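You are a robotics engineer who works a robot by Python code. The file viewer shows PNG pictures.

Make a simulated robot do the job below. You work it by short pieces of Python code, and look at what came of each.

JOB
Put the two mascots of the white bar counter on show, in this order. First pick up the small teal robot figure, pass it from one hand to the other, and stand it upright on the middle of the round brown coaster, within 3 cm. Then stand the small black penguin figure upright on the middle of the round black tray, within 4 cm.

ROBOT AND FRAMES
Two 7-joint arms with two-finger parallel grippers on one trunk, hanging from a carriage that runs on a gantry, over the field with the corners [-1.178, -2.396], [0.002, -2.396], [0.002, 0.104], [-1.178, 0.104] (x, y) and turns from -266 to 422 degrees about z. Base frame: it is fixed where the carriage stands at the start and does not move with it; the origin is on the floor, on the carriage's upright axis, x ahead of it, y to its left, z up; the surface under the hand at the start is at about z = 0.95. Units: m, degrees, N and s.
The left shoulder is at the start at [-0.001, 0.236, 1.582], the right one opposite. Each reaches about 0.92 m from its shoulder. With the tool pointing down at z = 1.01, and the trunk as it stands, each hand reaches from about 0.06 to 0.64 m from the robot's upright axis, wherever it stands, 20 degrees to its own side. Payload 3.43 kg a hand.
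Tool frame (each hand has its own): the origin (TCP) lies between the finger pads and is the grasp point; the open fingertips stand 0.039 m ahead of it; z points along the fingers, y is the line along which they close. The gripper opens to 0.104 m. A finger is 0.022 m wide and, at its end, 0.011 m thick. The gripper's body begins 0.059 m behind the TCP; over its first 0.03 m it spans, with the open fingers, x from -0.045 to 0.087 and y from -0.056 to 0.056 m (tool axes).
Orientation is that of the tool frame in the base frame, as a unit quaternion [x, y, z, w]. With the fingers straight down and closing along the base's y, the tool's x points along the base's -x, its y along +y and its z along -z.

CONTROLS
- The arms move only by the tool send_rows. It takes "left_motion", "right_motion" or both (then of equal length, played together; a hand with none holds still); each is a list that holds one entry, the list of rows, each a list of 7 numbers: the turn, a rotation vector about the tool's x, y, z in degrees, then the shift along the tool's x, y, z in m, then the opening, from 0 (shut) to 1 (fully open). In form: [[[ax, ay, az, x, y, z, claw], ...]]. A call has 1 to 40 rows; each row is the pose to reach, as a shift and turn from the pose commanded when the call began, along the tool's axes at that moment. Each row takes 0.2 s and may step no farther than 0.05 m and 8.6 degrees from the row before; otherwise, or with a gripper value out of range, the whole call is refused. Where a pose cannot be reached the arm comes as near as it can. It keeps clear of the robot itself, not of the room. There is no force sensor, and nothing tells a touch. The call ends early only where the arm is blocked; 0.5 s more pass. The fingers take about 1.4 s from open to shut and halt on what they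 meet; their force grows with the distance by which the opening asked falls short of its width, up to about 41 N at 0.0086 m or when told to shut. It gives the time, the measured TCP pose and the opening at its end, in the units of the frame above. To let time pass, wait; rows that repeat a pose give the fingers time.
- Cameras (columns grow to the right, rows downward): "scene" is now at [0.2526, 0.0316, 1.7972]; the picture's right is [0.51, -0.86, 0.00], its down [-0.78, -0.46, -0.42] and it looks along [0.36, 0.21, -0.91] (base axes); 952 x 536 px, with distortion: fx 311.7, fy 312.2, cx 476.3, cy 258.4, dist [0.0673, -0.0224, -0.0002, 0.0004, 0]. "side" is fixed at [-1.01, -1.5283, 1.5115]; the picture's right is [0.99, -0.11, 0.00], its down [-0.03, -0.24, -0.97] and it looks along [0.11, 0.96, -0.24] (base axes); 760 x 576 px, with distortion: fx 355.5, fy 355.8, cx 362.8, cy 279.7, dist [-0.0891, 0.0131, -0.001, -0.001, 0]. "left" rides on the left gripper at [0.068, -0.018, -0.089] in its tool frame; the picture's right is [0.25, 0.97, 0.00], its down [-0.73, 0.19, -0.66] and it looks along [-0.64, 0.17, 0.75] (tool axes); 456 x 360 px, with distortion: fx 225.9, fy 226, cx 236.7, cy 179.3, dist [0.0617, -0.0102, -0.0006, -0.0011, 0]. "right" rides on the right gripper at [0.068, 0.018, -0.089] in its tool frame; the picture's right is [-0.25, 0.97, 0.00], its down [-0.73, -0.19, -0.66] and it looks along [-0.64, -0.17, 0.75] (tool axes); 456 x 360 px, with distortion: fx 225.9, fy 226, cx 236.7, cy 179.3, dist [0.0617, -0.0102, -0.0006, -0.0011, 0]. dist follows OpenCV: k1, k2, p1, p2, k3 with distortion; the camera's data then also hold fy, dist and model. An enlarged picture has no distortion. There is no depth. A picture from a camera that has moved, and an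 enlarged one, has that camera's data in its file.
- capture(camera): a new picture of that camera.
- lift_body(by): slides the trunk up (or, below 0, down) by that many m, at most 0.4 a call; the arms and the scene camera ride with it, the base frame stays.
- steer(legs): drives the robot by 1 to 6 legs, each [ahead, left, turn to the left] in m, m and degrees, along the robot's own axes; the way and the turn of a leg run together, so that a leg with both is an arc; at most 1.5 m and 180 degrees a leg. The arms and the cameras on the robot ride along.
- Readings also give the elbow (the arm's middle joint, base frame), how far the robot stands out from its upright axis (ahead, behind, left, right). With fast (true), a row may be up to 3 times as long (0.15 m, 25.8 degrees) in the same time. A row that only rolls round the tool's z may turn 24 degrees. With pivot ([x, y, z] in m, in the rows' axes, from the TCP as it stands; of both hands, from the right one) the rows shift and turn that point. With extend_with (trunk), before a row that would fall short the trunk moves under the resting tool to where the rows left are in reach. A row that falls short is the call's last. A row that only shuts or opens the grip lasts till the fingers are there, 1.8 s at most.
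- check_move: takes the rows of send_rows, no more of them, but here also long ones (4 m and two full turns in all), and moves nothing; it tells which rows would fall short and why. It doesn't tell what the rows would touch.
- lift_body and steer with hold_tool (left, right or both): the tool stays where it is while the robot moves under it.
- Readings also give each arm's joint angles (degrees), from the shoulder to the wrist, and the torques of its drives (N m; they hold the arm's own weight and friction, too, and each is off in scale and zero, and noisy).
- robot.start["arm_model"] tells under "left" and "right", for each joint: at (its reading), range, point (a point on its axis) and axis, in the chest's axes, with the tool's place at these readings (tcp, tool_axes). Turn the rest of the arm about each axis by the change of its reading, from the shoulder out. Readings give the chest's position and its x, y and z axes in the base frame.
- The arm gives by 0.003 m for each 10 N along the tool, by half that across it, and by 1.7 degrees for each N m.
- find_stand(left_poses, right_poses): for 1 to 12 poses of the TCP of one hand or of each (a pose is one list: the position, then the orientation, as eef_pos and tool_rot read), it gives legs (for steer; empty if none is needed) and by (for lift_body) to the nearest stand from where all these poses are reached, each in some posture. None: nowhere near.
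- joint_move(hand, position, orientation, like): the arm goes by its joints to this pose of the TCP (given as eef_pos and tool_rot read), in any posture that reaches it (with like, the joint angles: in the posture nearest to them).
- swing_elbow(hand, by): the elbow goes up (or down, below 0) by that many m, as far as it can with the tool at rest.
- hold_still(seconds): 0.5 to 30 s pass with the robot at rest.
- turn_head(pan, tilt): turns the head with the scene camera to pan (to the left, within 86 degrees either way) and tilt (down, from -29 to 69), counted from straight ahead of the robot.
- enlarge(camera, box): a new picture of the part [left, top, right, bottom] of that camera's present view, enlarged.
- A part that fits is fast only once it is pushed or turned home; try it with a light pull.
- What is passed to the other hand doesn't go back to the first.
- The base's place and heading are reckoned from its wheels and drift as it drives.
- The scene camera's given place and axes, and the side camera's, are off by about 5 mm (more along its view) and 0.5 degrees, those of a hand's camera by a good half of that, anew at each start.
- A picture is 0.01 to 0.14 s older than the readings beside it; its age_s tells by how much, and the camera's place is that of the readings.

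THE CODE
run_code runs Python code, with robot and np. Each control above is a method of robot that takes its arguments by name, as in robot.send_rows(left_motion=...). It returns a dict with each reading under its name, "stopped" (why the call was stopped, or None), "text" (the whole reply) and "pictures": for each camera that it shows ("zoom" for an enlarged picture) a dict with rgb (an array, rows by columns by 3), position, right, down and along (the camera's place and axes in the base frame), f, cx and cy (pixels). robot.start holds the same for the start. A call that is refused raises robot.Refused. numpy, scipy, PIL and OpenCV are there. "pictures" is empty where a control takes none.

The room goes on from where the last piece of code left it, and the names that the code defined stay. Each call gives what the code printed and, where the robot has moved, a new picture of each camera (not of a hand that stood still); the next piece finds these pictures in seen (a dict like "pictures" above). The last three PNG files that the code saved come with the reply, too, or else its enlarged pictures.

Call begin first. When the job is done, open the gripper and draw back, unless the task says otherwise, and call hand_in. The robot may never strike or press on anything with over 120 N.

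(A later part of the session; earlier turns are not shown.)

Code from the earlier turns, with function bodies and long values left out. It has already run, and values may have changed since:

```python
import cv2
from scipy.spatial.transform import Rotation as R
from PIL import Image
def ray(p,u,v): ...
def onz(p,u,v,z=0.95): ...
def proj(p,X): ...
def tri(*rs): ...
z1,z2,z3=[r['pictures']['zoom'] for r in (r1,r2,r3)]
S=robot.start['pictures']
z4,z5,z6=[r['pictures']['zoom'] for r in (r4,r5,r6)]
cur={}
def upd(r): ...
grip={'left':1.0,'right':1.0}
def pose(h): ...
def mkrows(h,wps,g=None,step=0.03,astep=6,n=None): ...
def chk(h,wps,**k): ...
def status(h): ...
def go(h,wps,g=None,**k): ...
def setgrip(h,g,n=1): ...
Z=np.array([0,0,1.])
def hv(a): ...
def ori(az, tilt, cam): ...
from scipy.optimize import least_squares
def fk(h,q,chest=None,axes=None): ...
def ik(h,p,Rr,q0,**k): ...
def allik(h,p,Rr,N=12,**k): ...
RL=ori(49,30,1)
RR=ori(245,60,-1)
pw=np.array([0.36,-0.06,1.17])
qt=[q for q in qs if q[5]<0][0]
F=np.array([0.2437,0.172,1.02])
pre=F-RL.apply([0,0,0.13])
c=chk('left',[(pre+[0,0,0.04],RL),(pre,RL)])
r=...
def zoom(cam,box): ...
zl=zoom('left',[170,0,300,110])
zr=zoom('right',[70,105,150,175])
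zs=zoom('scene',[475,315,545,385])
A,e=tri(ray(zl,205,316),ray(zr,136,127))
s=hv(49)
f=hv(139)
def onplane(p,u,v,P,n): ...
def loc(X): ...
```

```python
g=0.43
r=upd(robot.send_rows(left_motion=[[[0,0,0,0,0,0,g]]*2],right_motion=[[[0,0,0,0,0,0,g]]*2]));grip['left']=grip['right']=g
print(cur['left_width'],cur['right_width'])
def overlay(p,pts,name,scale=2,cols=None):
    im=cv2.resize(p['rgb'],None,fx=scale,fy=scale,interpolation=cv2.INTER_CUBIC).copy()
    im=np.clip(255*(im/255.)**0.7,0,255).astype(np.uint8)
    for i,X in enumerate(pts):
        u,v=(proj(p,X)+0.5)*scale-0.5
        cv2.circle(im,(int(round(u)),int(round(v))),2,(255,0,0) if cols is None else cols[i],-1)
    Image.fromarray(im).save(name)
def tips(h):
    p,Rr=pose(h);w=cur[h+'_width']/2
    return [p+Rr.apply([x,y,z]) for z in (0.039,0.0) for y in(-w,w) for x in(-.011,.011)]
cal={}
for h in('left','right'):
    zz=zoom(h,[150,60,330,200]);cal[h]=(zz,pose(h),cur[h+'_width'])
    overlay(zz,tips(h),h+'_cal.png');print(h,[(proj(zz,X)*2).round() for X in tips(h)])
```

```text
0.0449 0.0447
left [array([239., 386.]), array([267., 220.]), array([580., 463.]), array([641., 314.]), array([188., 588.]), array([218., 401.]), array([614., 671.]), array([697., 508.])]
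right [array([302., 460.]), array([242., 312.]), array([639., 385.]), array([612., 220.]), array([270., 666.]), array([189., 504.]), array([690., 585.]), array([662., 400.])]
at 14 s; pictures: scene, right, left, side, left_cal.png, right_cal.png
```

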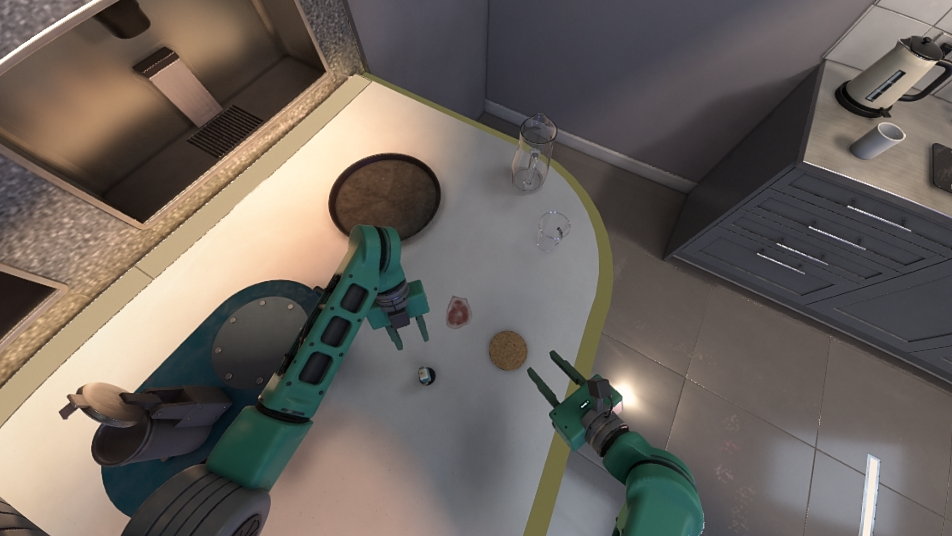

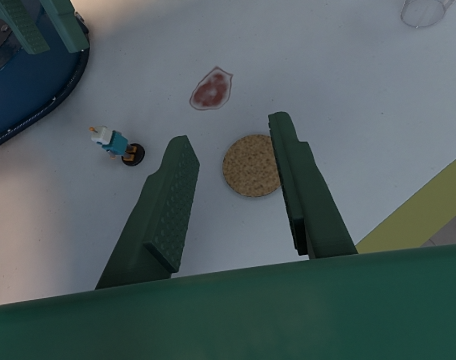

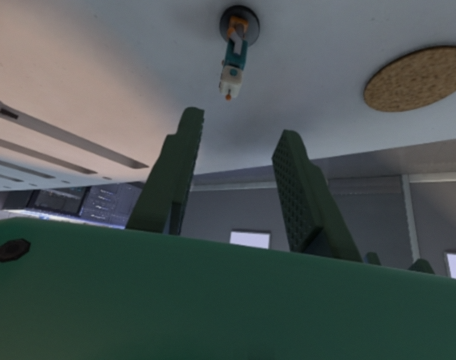

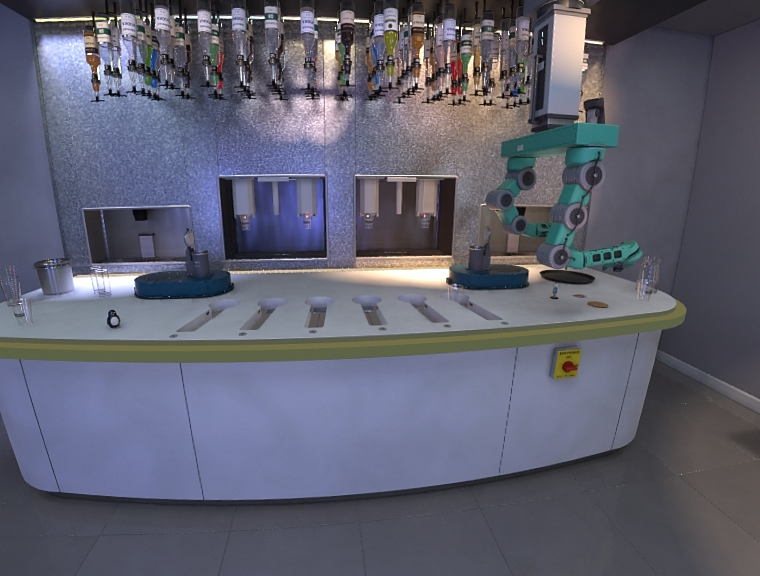

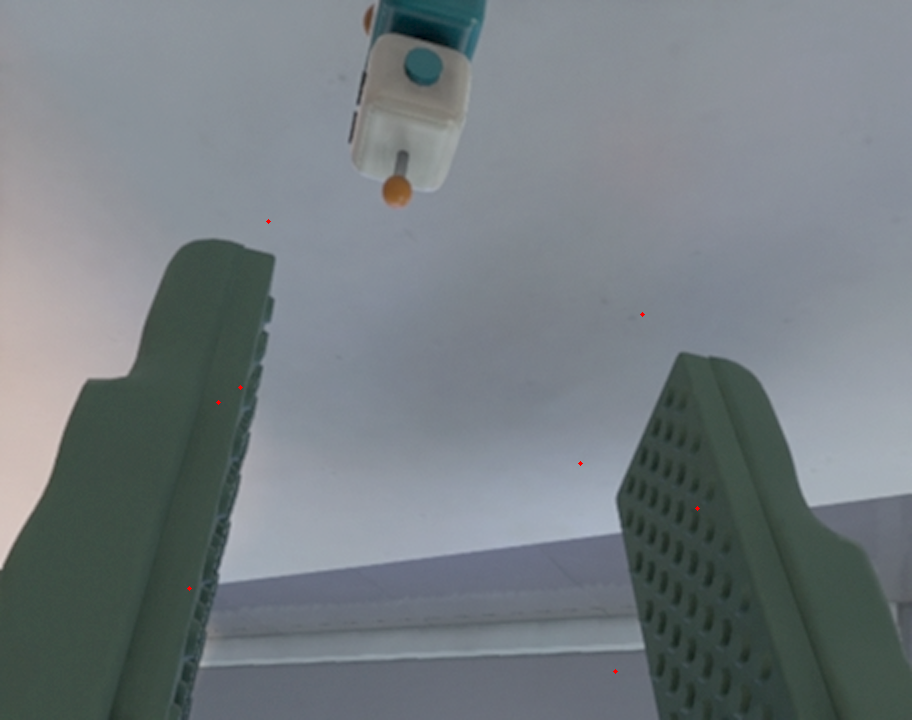

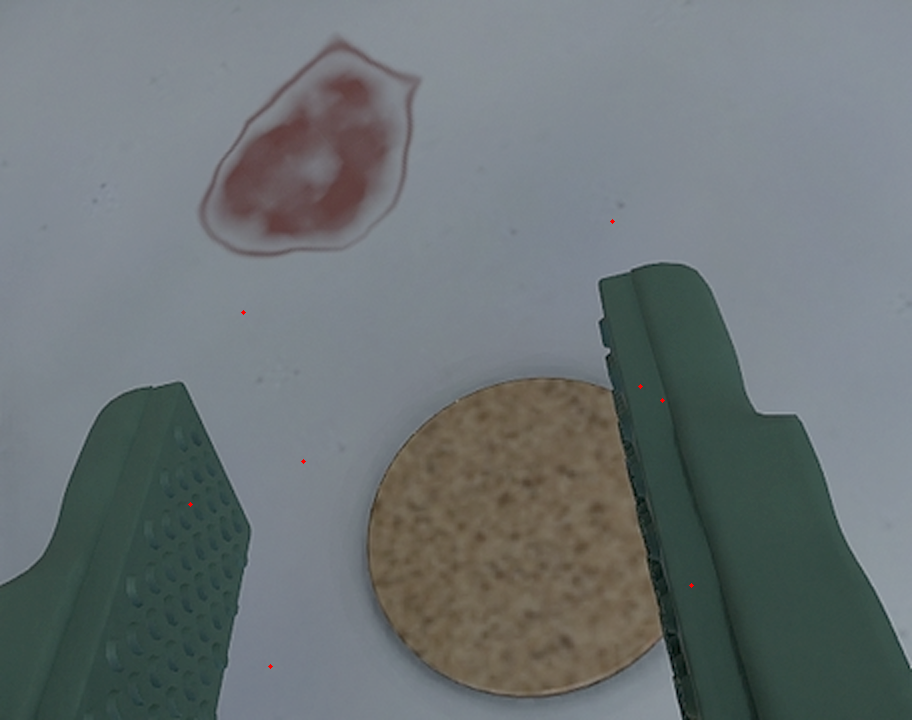

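```python
def corr(p,c):
    # c: 3 shift (camera axes, m), 3 rotvec (camera axes, rad)
    M=np.c_[p['right'],p['down'],p['along']];M2=M@R.from_rotvec(c[3:]).as_matrix()
    q=dict(p);q['position']=np.array(p['position'])+M@c[:3];q['right'],q['down'],q['along']=M2.T;return q
FO=[] # finger obs: cam,pic,pose,width,sy,sx,uv,sigma
def h2(u,v): return ((u+.5)/2-.5,(v+.5)/2-.5)
for h,L in (('left',[(-1,1,274,256),(1,1,682,353),(1,-1,617,498)]),('right',[(-1,1,182,382),(-1,-1,250,528),(1,1,600,282)])):
    for sy,sx,u,v in L: FO.append((h,cal[h][0],cal[h][1],cal[h][2],sy,sx,h2(u,v),1.5))
for h,L in (('left',[(-1,1,153,88),(-1,-1,153,123),(1,1,325,131),(1,-1,310,159)]),('right',[(-1,1,144,137),(-1,-1,160,164),(1,1,321,93),(1,-1,321,127)])):
    st=robot.start
    for sy,sx,u,v in L: FO.append((h,S[h],(np.array(st[h+'_eef_pos']),R.from_quat(st[h+'_tool_rot'])),st[h+'_width'],sy,sx,(u,v),1.2))
zrc=cal['right'][0];zlc=cal['left'][0]
WO=[('ant','left',zl,(205,316),1.5),('ant','right',zr,(136,127),2),('ant','side',z4,(396,190),3),('ant','scene',z5,(410,221),3),
('earN','right',zr,(171,199),2),('earN','side',z4,(386,238),3),('earN','scene',z5,(440,293),5),
('ballN','right',zr,(239,264),3),('ballN','side',z4,(349,325),3),('ballN','scene',z5,(433,347),3),
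('ballF','left',zl,(215,102),2),('ballF','scene',z5,(388,165),4),
('coast','right',zrc,h2(540,535),3),('coast','scene',zs,(463,275),2),('coast','side',z2,(401,324),1.5),
('st1','right',zrc,h2(338,38),1.5),('st1','scene',z1,(445,107),1.5),
('st2','right',zrc,h2(420,77),1.5),('st2','scene',z1,(504,119),1.5),
('base','left',zl,(243,86),3),('base','side',z4,(368,386),3),('base','scene',z5,(471,254),3),('base','right',seen['right'],(133,154),1)]
cams=['left','right','scene','side'];C={c:np.zeros(6) for c in cams}
def bundle():
    global C,P,FP
    names=sorted({o[0] for o in WO})
    P0=[tri(*[ray(o[2],*o[3]) for o in WO if o[0]==n])[0] for n in names]
    def un(x): return {c:x[6*i:6*i+6] for i,c in enumerate(cams)},x[24:27],dict(zip(names,x[27:].reshape(-1,3)))
    def res(x):
        Cc,fp,Pp=un(x);r=[]
        for c in cams:
            k=0.6 if c in('left','right') else 1
            r+=list(Cc[c][:3]/(0.005*k))+list(Cc[c][3:]/np.radians(0.5*k))
        r+=[(fp[0]-.039)/.003,(fp[1]-.0015)/.001,(fp[2]-.011)/.001]
        for h,p,(tp,tR),w,sy,sx,uv,sg in FO:
            r+=list((proj(corr(p,Cc[h]),tp+tR.apply([sx*fp[2],sy*(w/2+fp[1]),fp[0]]))-uv)/sg)
        for n,c,p,uv,sg in WO: r+=list((proj(corr(p,Cc[c]),Pp[n])-uv)/sg)
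        return np.array(r)
    x0=np.r_[np.zeros(24),.039,.0015,.011,np.ravel(P0)]
    so=least_squares(res,x0,x_scale=1e-3,loss='soft_l1');C,FP,P=un(so.x)
    for c in cams: print(c,C[c][:3]*1000,np.degrees(C[c][3:]))
    print('finger',FP);print(P);print('res',so.fun[27:].round(1))
bundle()
```

```text
left [-2.9251 -3.16   -2.7681] [-0.012   0.0638 -0.0833]
right [ 3.5533 -7.7854  1.6523] [-0.0136  0.256   0.2662]
scene [-4.6691 -0.9856 -7.6494] [ 0.0204 -0.2355  0.2547]
side [-0.8267 -0.1818 -0.6294] [ 0.0955 -0.14    0.0641]
finger [0.0395 0.0026 0.0107]
{'ant': array([0.2387, 0.1786, 1.0387]), 'ballF': array([0.2445, 0.1983, 0.9865]), 'ballN': array([0.2207, 0.1712, 0.983 ]), 'base': array([0.2387, 0.1794, 0.9538]), 'coast': array([0.3982, 0.0305, 0.9548]), 'earN': array([0.2301, 0.1689, 1.0214]), 'st1': array([0.4527, 0.2389, 0.9485]), 'st2': array([0.4651, 0.199 , 0.9514])}
res [-0.  -1.7 -1.  -0.6  0.  -2.8  1.1 -0.6 -0.2 -3.  -0.4 -0.7  0.2  7.
 -0.1  5.3  1.1  6.7  0.8  4.5 -1.2 10.7 -0.8  9.2  0.4 11.3  0.7 10.2
 -0.3  0.4  0.9  0.1 -0.1 -0.  -0.4 -0.2  0.3 -0.2 -0.1 -0.3 -0.1  0.7
 -0.2  0.2 -0.   0.1  0.1 -0.2  0.1  0.  -0.1  0.1 -2.  -0.5  0.1  0.
  0.5  0.4 -0.2  0.1  0.1 -0.2 -0.1  0.1  0.1 -0.1  0.4 -0.3 -0.1 -0.1
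  0.2  0.2 -0.8 -0.2]
at 14 s; pictures: none, as the robot has not moved
```

```python
def bright(a,gm=0.7): return np.clip(255*(a/255.)**gm,0,255).astype(np.uint8)
cal2={}
for g in (1.0,0.7,0.19):
    r=upd(robot.send_rows(left_motion=[[[0,0,0,0,0,0,g]]*2],right_motion=[[[0,0,0,0,0,0,g]]*2]));grip['left']=grip['right']=g
    for h in('left','right'):
        cal2[h,g]=(zoom(h,[125,50,345,200]),pose(h),cur[h+'_width'])
    print(g,cur['left_width'],cur['right_width'])
for g in (1.0,0.7,0.19):
    Image.fromarray(bright(np.hstack([cv2.resize(cal2[h,g][0]['rgb'],None,fx=1.5,fy=1.5,interpolation=cv2.INTER_CUBIC) for h in('left','right')]))).save(f'cal_{g}.png')
print(cal2['left',1.0][0]['rgb'].shape)
```

```text
1.0 0.1038 0.1041
0.7 0.0727 0.0729
0.19 0.019 0.02
(360, 456, 3)
at 19 s; pictures: scene, right, left, side, cal_1.0.png, cal_0.7.png, cal_0.19.png
```

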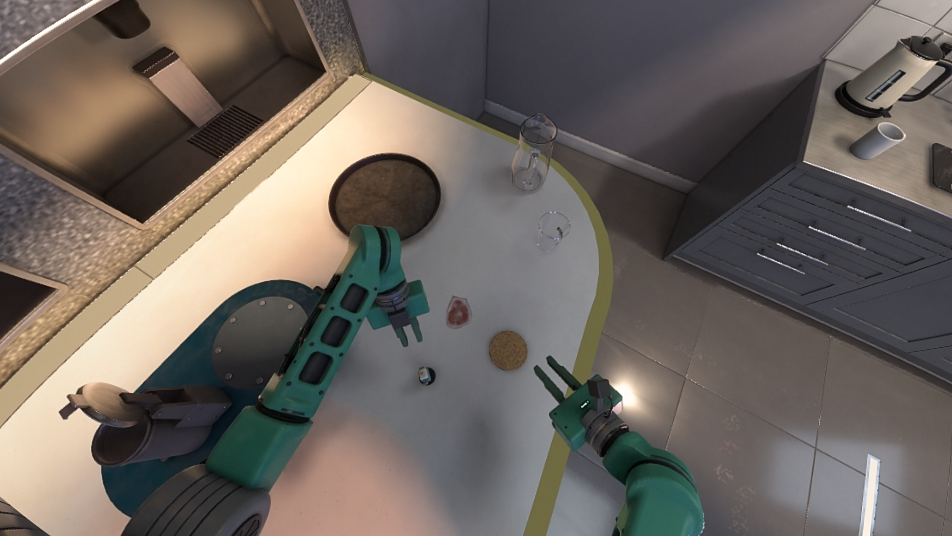

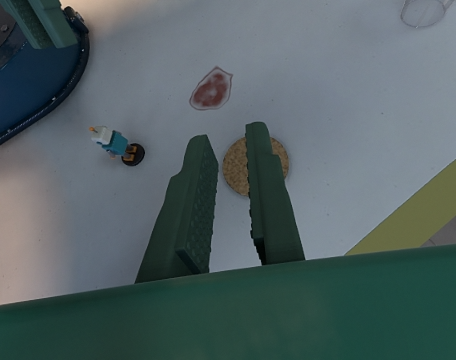

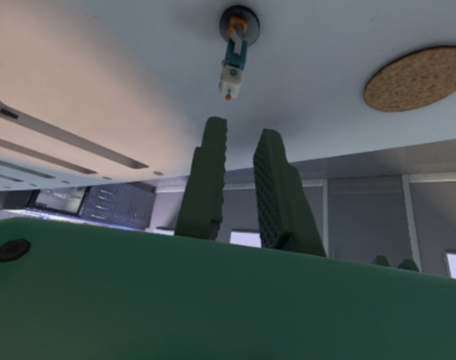

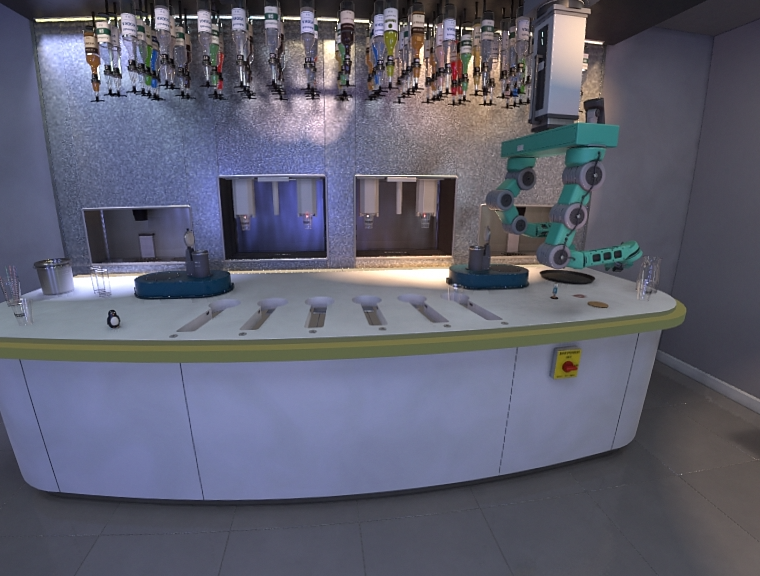

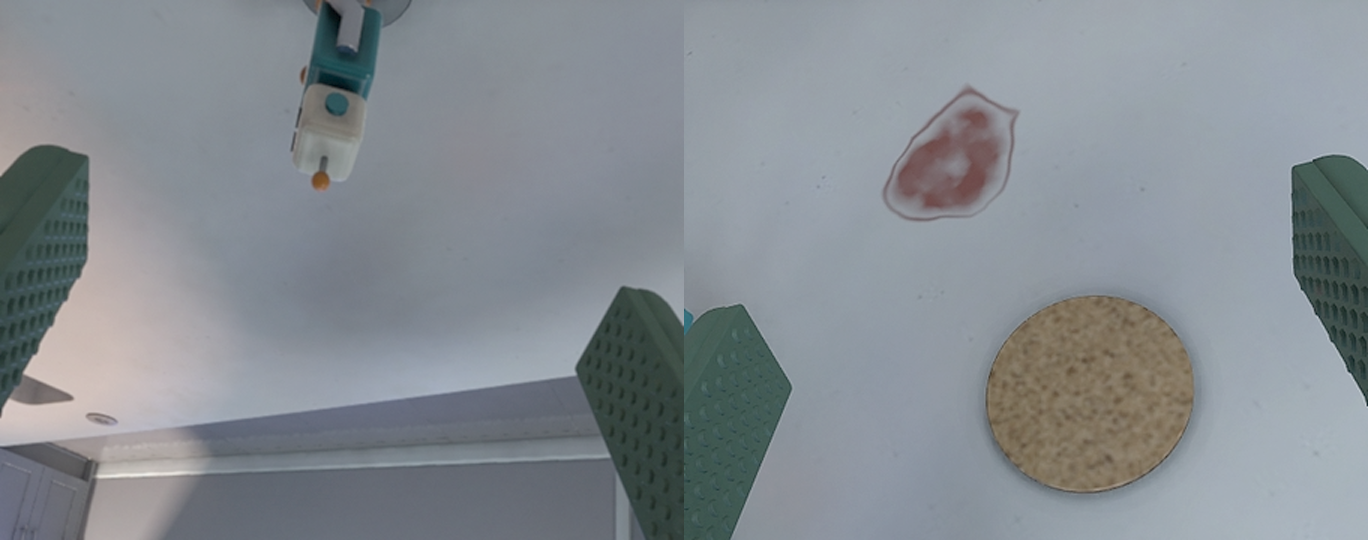

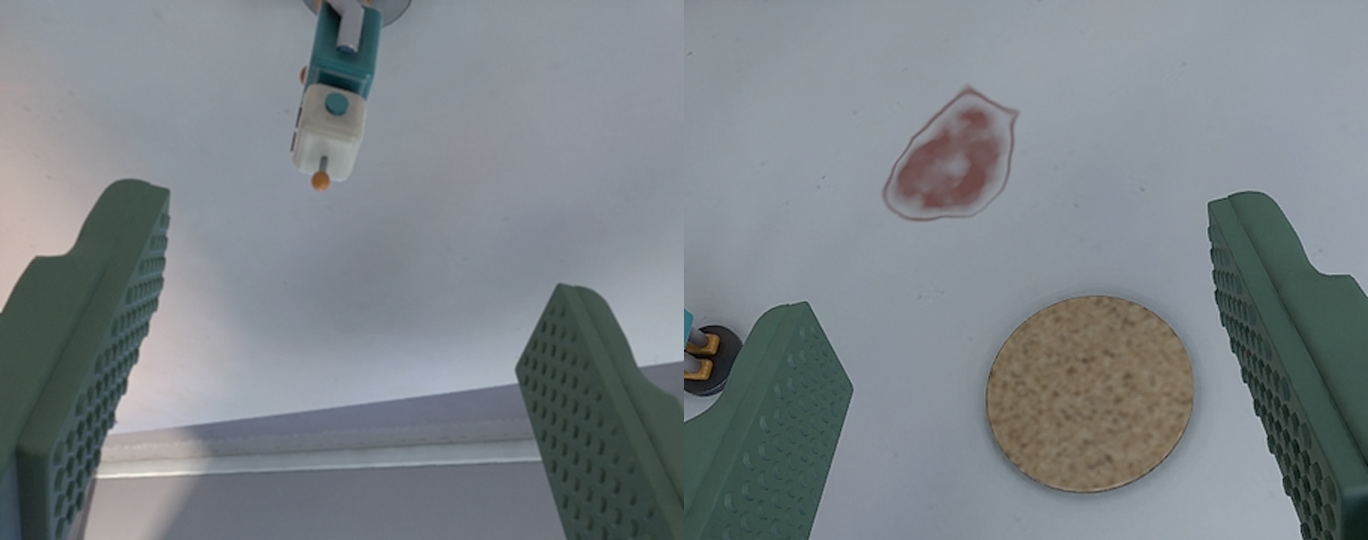

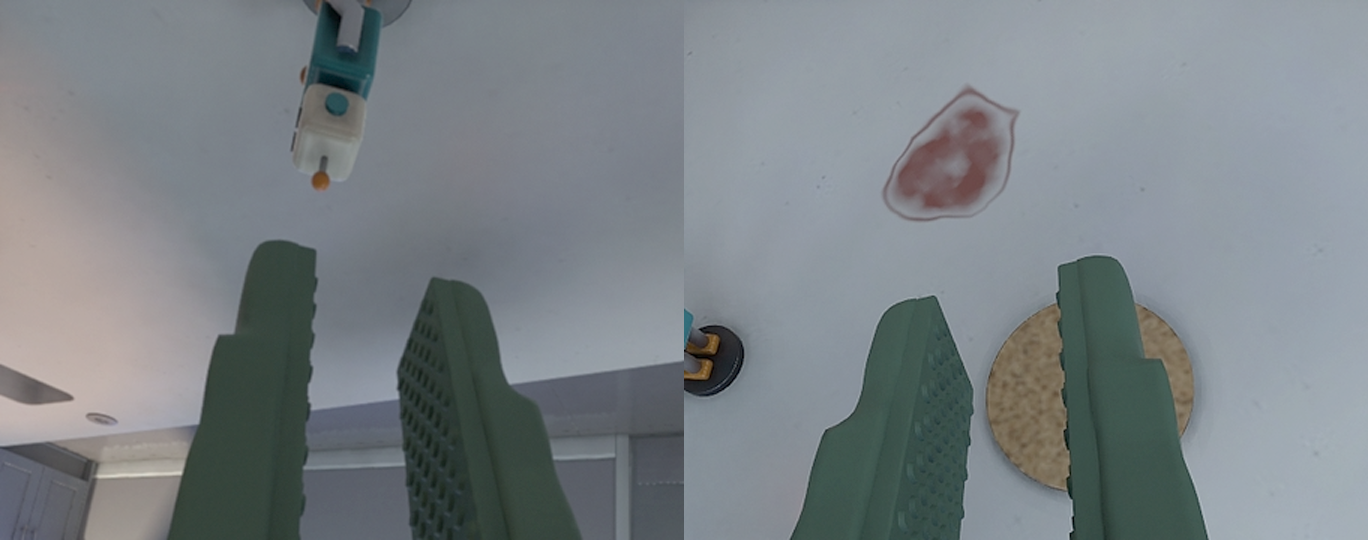

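```python
FO=FO[:6]
def h15(u,v): return ((u+.5)/1.5-.5,(v+.5)/1.5-.5)
D={1.0:{'left':[(-1,1,89,155),(-1,-1,88,251),(1,1,622,286),(1,-1,575,369)],'right':[(-1,1,742,304),(-1,-1,792,387),(1,1,1291,167),(1,-1,1294,270)]},
0.7:{'left':[(-1,1,170,190),(1,1,558,284),(1,-1,515,371)],'right':[(-1,1,806,302),(-1,-1,854,389),(1,1,1208,203)]},
0.19:{'left':[(-1,1,316,250),(1,1,432,277),(1,-1,398,370)],'right':[(-1,1,935,295),(-1,-1,973,389),(1,1,1058,265)]}}
for g in D:
    for h in D[g]:
        for sy,sx,u,v in D[g][h]:
            c_=cal2[h,g];FO.append((h,c_[0],c_[1],c_[2],sy,sx,h15(u-(684 if h=='right' else 0),v),1.2))
def tipz(w,fp=None):
    fp=FP if fp is None else fp;d=0.104-w;return fp[0]-fp[3]*d-fp[4]*d*d
def bundle():
    global C,P,FP
    names=sorted({o[0] for o in WO})
    P0=[tri(*[ray(o[2],*o[3]) for o in WO if o[0]==n])[0] for n in names]
    def un(x): return {c:x[6*i:6*i+6] for i,c in enumerate(cams)},x[24:29],dict(zip(names,x[29:].reshape(-1,3)))
    def res(x):
        Cc,fp,Pp=un(x);r=[]
        for c in cams:
            k=0.6 if c in('left','right') else 1
            r+=list(Cc[c][:3]/(0.005*k))+list(Cc[c][3:]/np.radians(0.5*k))
        r+=[(fp[0]-.039)/.001,(fp[1]-.0015)/.001,(fp[2]-.011)/.001,0,fp[4]/1]
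        for h,p,(tp,tR),w,sy,sx,uv,sg in FO:
            r+=list((proj(corr(p,Cc[h]),tp+tR.apply([sx*fp[2],sy*(w/2+fp[1]),tipz(w,fp)]))-uv)/sg)
        for n,c,p,uv,sg in WO: r+=list((proj(corr(p,Cc[c]),Pp[n])-uv)/sg)
        return np.array(r)
    x0=np.r_[np.zeros(24),.039,.0015,.011,0.15,0,np.ravel(P0)]
    so=least_squares(res,x0,x_scale='jac',loss='soft_l1');C,FP,P=un(so.x)
    for c in cams: print(c,C[c][:3]*1000,np.degrees(C[c][3:]))
    print('finger',FP,[(w,round(tipz(w),4)) for w in (0.104,0.07,0.045,0.02,0)]);print(P);print('res',so.fun[29:].round(1))
bundle()
```

```text
left [-2.545   1.5845 -2.2328] [-0.0842 -0.0702  0.1139]
right [ 3.9207 -2.4194  2.949 ] [0.0798 0.0016 0.2527]
scene [-3.0271  1.9391 -4.8797] [-0.1913 -0.2194  0.1163]
side [-0.615  -0.1766 -0.4535] [ 0.1063 -0.1171  0.129 ]
finger [ 0.0392  0.001   0.0105  0.2058 -0.2637] [(0.104, np.float64(0.0392)), (0.07, np.float64(0.0325)), (0.045, np.float64(0.028)), (0.02, np.float64(0.0238)), (0, np.float64(0.0206))]
{'ant': array([0.2359, 0.173 , 1.0397]), 'ballF': array([0.2418, 0.1929, 0.9861]), 'ballN': array([0.2181, 0.1658, 0.984 ]), 'base': array([0.236 , 0.1741, 0.9541]), 'coast': array([0.3948, 0.0261, 0.9553]), 'earN': array([0.2275, 0.1636, 1.022 ]), 'st1': array([0.4481, 0.2331, 0.9499]), 'st2': array([0.4605, 0.1936, 0.9526])}
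res [-0.  -0.2 -0.3  0.4 -0.1  0.2  0.   0.4  0.1  0.4 -0.1 -0.2  0.2 -0.4
 -0.6  3.9 -0.   0.5  0.  -0.5  0.2  0.  -0.1 -0.7  0.2 -0.5 -0.   0.9
  0.3 -0.4  0.5  0.4  0.2 -0.7  0.5  0.1 -0.5 -0.5 -0.1 -0.   0.3 -0.3
 -0.2  0.  -0.8 -0.1 -0.1  0.1 -0.5 -0.1  0.5  0.1  0.1 -0.   0.1 -0.
 -0.  -0.3 -0.2  0.2  0.3 -0.2 -0.  -0.3 -0.1  0.6 -0.2  0.4  0.1  0.
 -0.  -0.3  0.   0.  -0.   0.  -1.4 -0.4  0.2 -0.   0.2  0.4 -0.   0.
  0.  -0.   0.  -0.  -0.   0.   0.   0.1 -0.2  0.3  0.1 -0.2 -0.4  0.1]
at 19 s; pictures: none, as the robot has not moved
```

```python
A=P['ant'].copy();cl=corr(zl,C['left']);cr=corr(zr,C['right'])
d=P['ballF']-P['ballN'];print('az',np.degrees(np.arctan2(d[1],d[0])),np.linalg.norm(d))
for n,uv,off in [('ear',(223,232),.013),('head top f',(186,258),.011),('head top b',(250,270),.011),('head bot f',(192,211),.011),('head bot b',(255,225),.011),('torso top f',(193,188),.014),('torso top b',(262,200),.014),('torso bot b',(271,131),.014),('ball',(215,102),.018),('sh',(234,172),.017)]:
    print(n,loc(onplane(cl,*uv,A+off*s,s)))
H=np.array([A[0],A[1],1.0215])
G=H-RL.apply([0,0,0.018])
setgrip('left',0.48)
r=go('left',[(G-RL.apply([0,0,0.045]),RL)],step=0.015)
zl2=zoom('left',[170,30,320,160]);overlay(corr(zl2,C['left']),[A,H+s*.0128,P['ballF'],P['base']],'o.png')
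zs2=zoom('side',[535,262,580,305])
```

```text
az 48.78418244848736 0.03600014334129171
ear [0.013  0.0001 1.0227]
head top f [0.011  0.0083 1.0323]
head top b [ 0.011  -0.0087  1.0306]
head bot f [0.011  0.009  1.0167]
head bot b [ 0.011  -0.0082  1.0155]
torso top f [0.014  0.01   1.0121]
torso top b [ 0.014  -0.0087  1.0096]
torso bot b [ 0.014  -0.0082  0.9845]
ball [0.018  0.0086 0.9851]
sh [0.017  0.0003 1.0061]
stopped None
left pos [0.288  0.2223 1.1343] z [-0.3318 -0.3759 -0.8652] x [ 0.5677  0.6529 -0.5014] w 0.0506 q [10.4, -47.9, 75.5, 63.9, 136.1, 152.5, -20.6] elbow [-0.0135, 0.2362, 1.3499]
stopped None err [ 0.0002 -0.0013 -0.0019] ang 0.44
left pos [0.2568 0.1955 1.0742] z [-0.3218 -0.3797 -0.8673] x [ 0.5718  0.6522 -0.4977] w 0.0506 q [7.1, -47.8, 61.7, 72.1, 148.3, 137.8, -8.0] elbow [-0.0446, 0.2288, 1.3235]
at 21 s; pictures: scene, left, side, o.png
```

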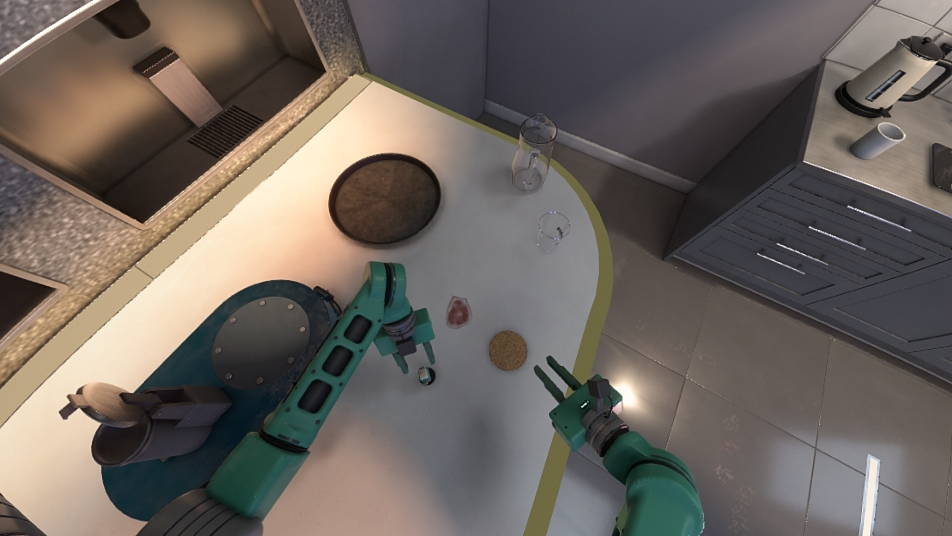

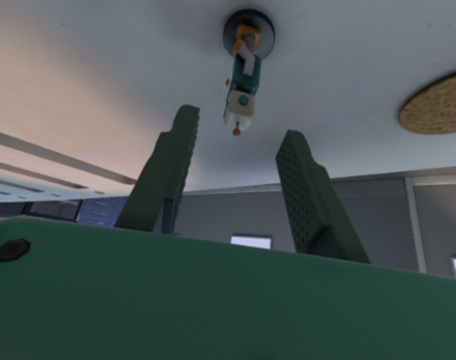

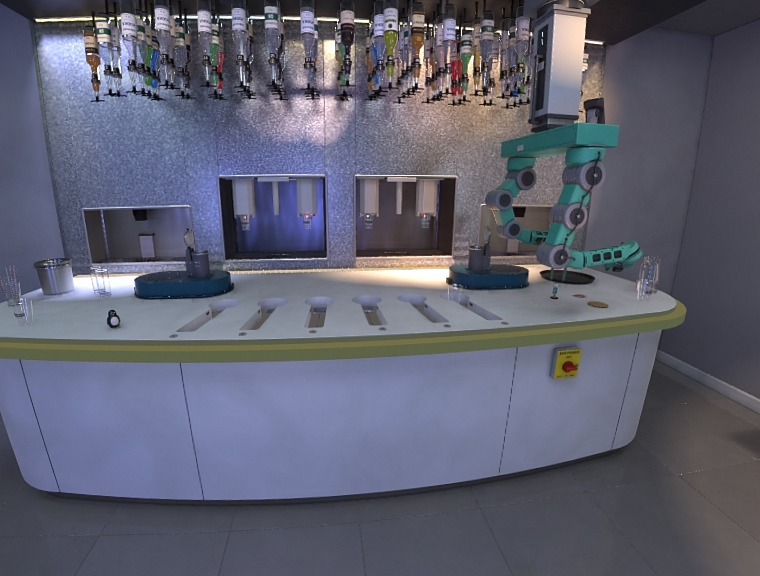

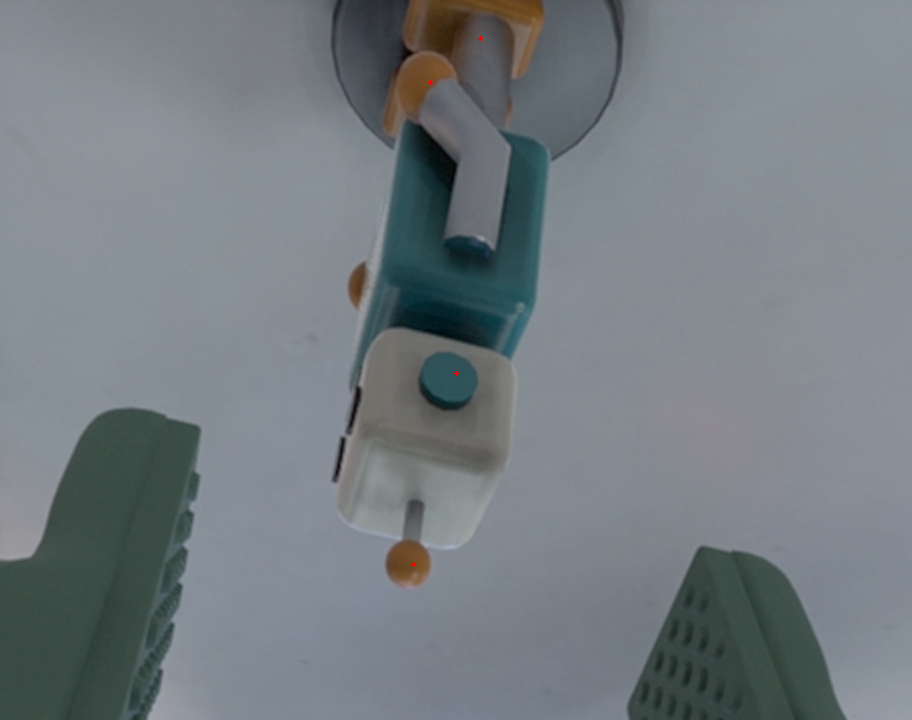

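```python
H=np.array([A[0],A[1],1.0225])+f*0.0006
G=H-RL.apply([0,0,0.0175])
r=go('left',[(G,RL)],step=0.01)
p,Rr=pose('left');print('head in tool',Rr.inv().apply(H-p))
zl3=zoom('left',[170,40,320,190]);overlay(corr(zl3,C['left']),[A,H+s*.0128,P['ballF'],P['base']],'o.png')
zr3=zoom('right',[50,85,160,180]);Image.fromarray(bright(cv2.resize(zr3['rgb'],None,fx=2,fy=2))).save('o2.png')
```

```text
stopped None err [-0.001   0.0004 -0.0005] ang 0.3
left pos [0.2402 0.1804 1.0372] z [-0.331  -0.3767 -0.8652] x [ 0.5644  0.6557 -0.5014] w 0.0506 q [4.5, -46.3, 55.7, 72.1, 154.1, 129.9, -1.4] elbow [-0.0529, 0.2327, 1.3166]
head in tool [0.0001 0.0011 0.0169]
at 22 s; pictures: scene, left, side, o.png, o2.png
```

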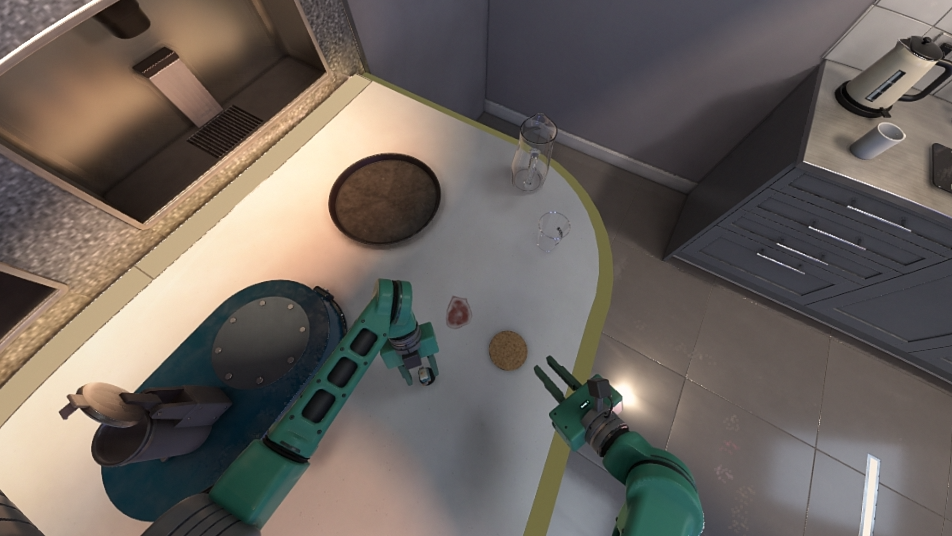

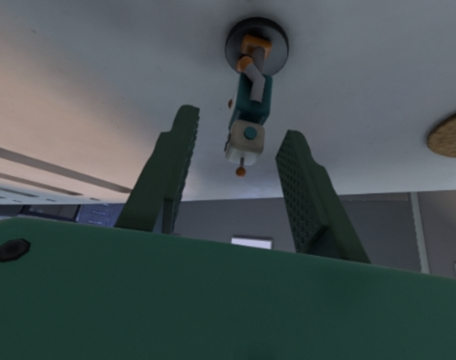

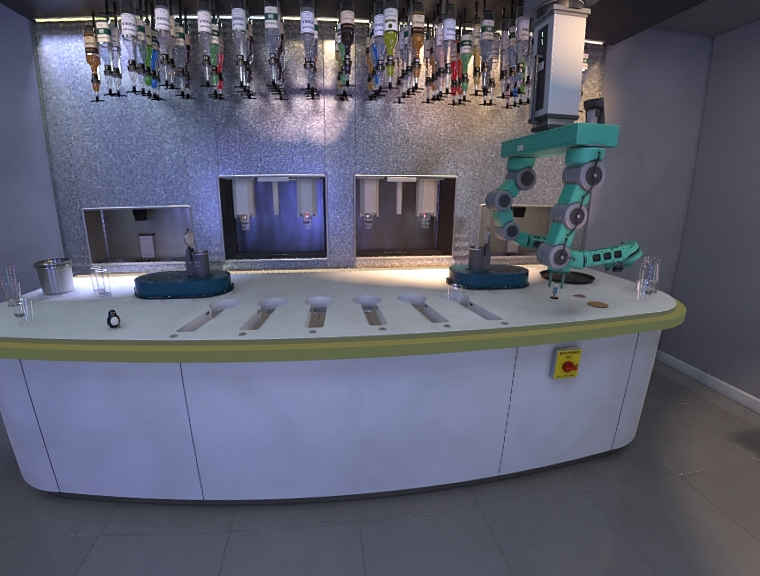

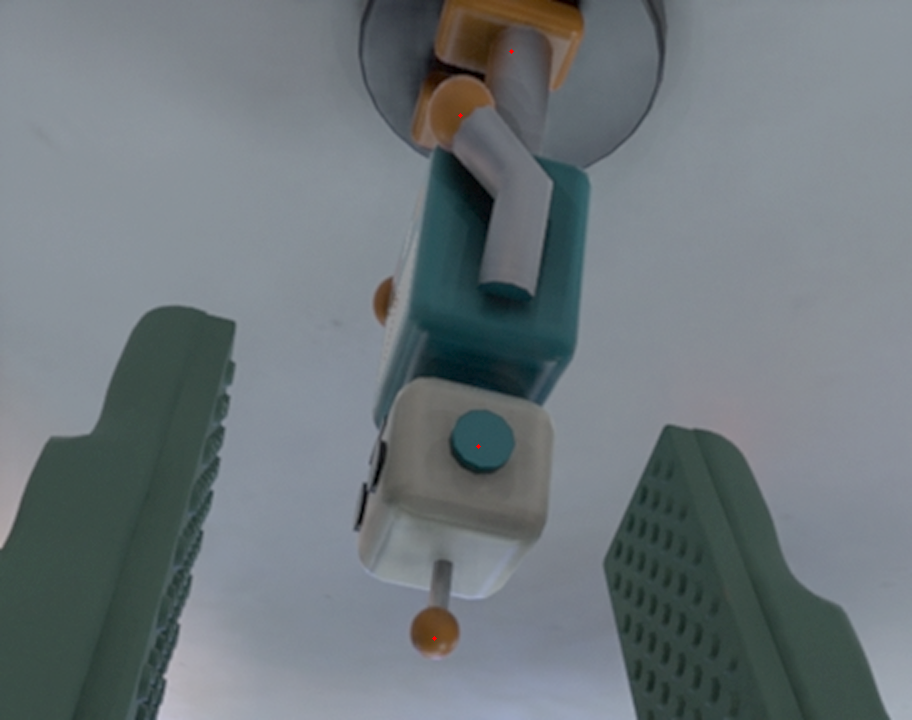

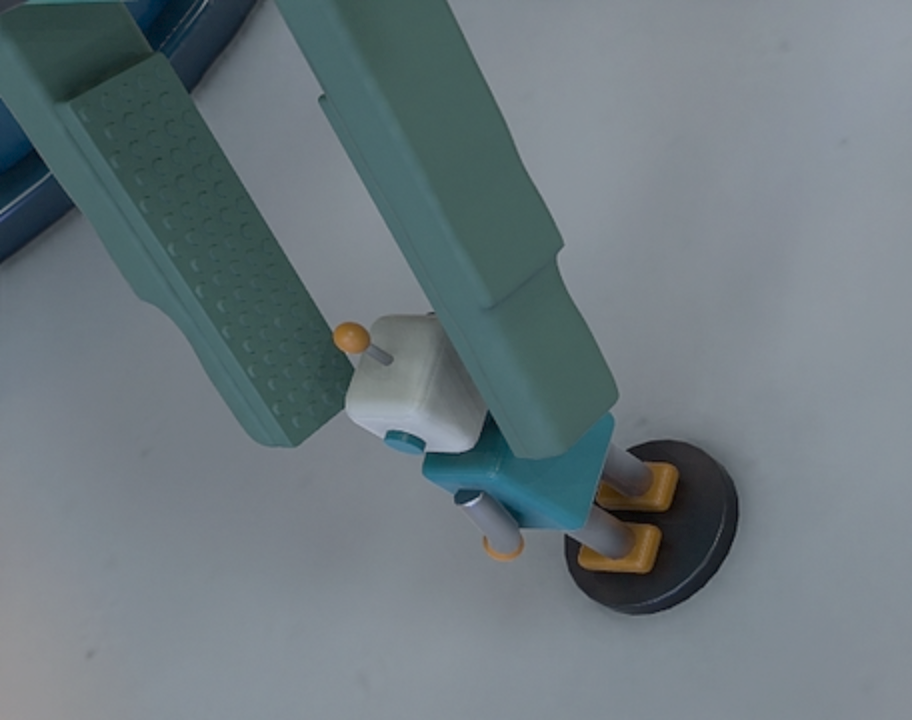

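```python
r=upd(robot.send_rows(left_motion=[[[0,0,0,0,0.001,0,0.48],[0,0,0,0,0.001,0,0.3],[0,0,0,0,0.001,0,0.22],[0,0,0,0,0.001,0,0.16],[0,0,0,0,0.001,0,0.105],[0,0,0,0,0.001,0,0.105]]]));grip['left']=0.105
status('left');p,Rr=pose('left');print('head in tool',Rr.inv().apply(H-p))
zl3=zoom('left',[170,40,320,190]);overlay(corr(zl3,C['left']),[A,H+s*.0128,P['ballF'],P['base']],'o.png')
zr3=zoom('right',[50,85,160,180]);overlay(corr(zr3,C['right']),[A,P['earN'],P['ballN'],P['base']],'o2.png')
```

```text
left pos [0.2407 0.18   1.0378] z [-0.3317 -0.379  -0.8639] x [ 0.5638  0.6546 -0.5037] w 0.0188 q [4.4, -46.2, 55.6, 72.1, 154.2, 129.8, -1.2] elbow [-0.0529, 0.2327, 1.3166]
head in tool [0.0005 0.0004 0.0174]
at 25 s; pictures: scene, left, side, o.png, o2.png
```

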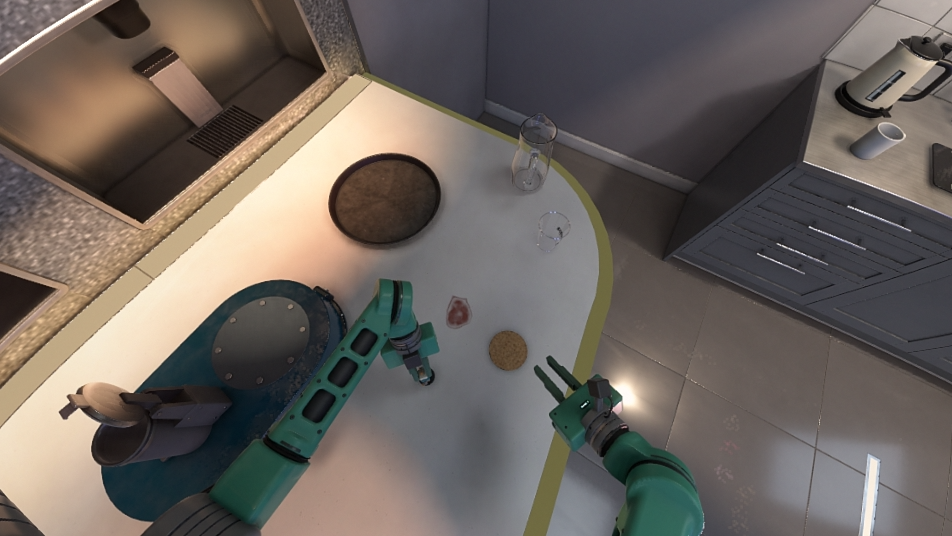

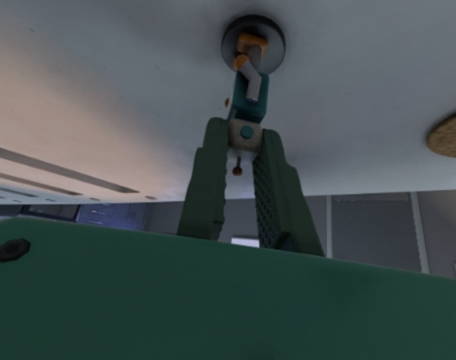

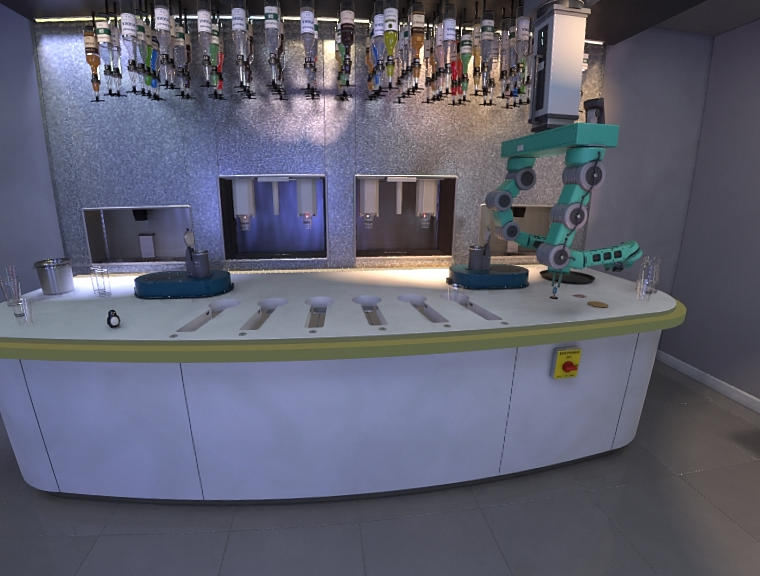

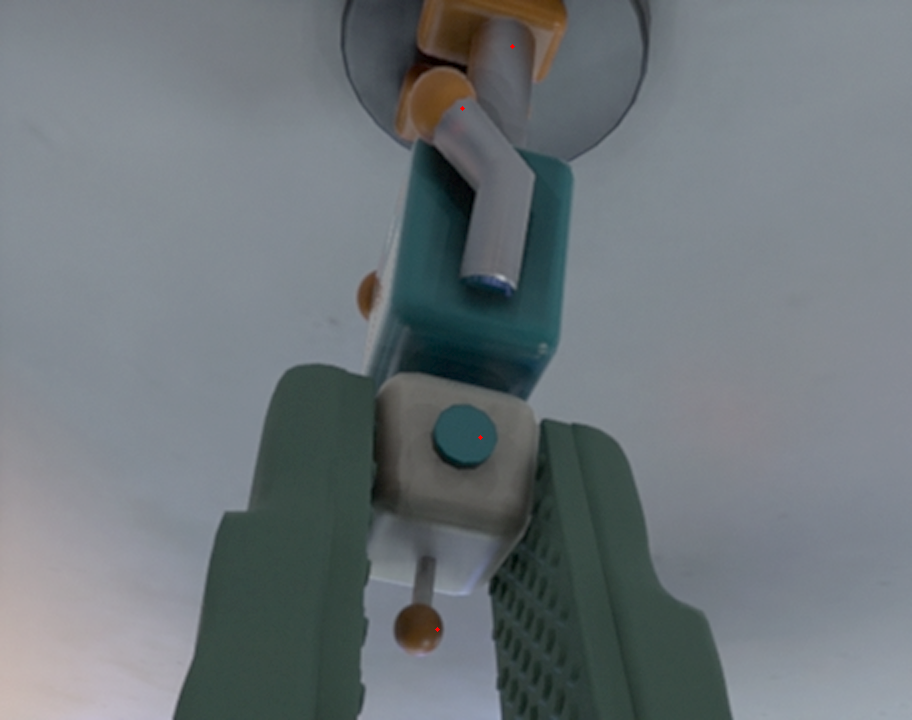

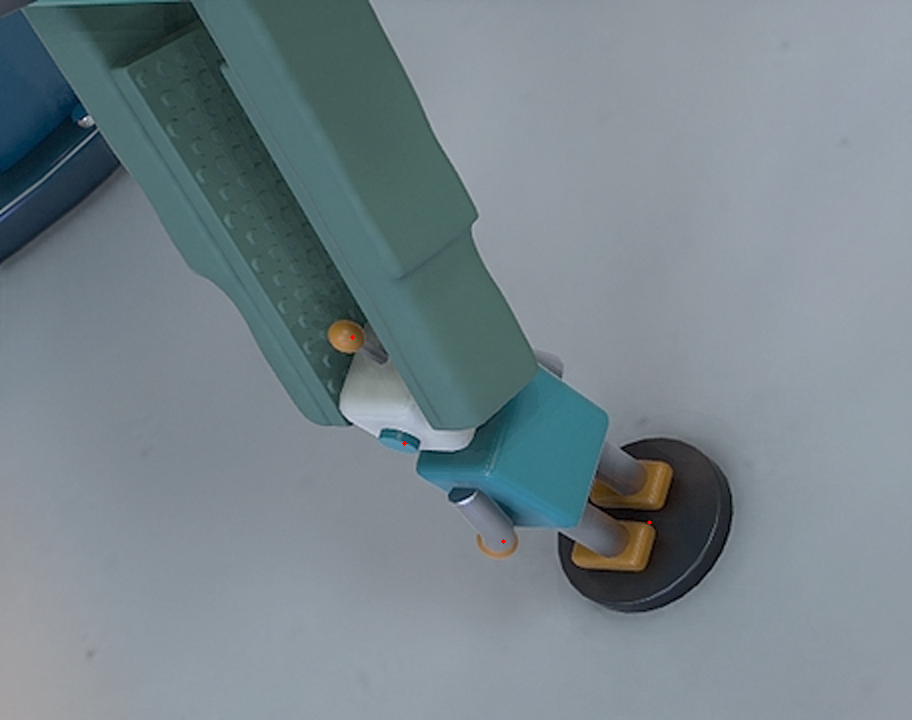

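```python
p,Rr=pose('left')
O=np.array([A[0],A[1],0.950])+f*0.0018; RF=R.from_matrix(np.c_[s,f,Z])
figL=(Rr.inv().apply(O-p),Rr.inv()*RF)
def figpose(h,fg):
    p,Rr=pose(h);return p+Rr.apply(fg[0]),Rr*fg[1]
r=go('left',[(p+[0,0,0.045],RL)],step=0.01)
zl4=zoom('left',[170,40,320,190])
Image.fromarray(bright(np.hstack([zl3['rgb'],zl4['rgb']]))).save('o.png')
for az in (49,57,65):
    RLh=ori(az,30,1);Oh=np.array([0.37,0.09,0.995]);ph=Oh-RLh.apply(figL[0])
    print(az,chk('left',[(ph,RLh)])['text'],[q.round() for q in allik('left',ph,RLh,1)],[q.round() for q in allik('right',Oh+[0,0,.05],ori(az+180,60,-1),1)])
```

```text
stopped None err [ 0.0007 -0.0005  0.0016] ang 0.32
left pos [0.2414 0.1795 1.0844] z [-0.3249 -0.3736 -0.8688] x [ 0.5694  0.6562 -0.4951] w 0.0188 q [4.3, -52.0, 62.4, 76.3, 149.2, 137.5, -4.7] elbow [-0.0613, 0.2326, 1.3307]
49 every row is in reach [array([ -8., -17.,  51.,  55., 157., 133.,  11.])] [array([-36.,  -7., -17., 104.,  36., -26., 153.])]
57 every row is in reach [array([ -7., -20.,  51.,  58., 162., 128.,  21.])] [array([-32.,  -6., -17., 103.,  55., -35., 134.])]
65 every row is in reach [array([ -6., -19.,  41.,  70., 164., 127.,  30.])] [array([-28.,  -4., -16., 100.,  67., -46., 124.])]
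at 26 s; pictures: scene, left, side, o.png
```

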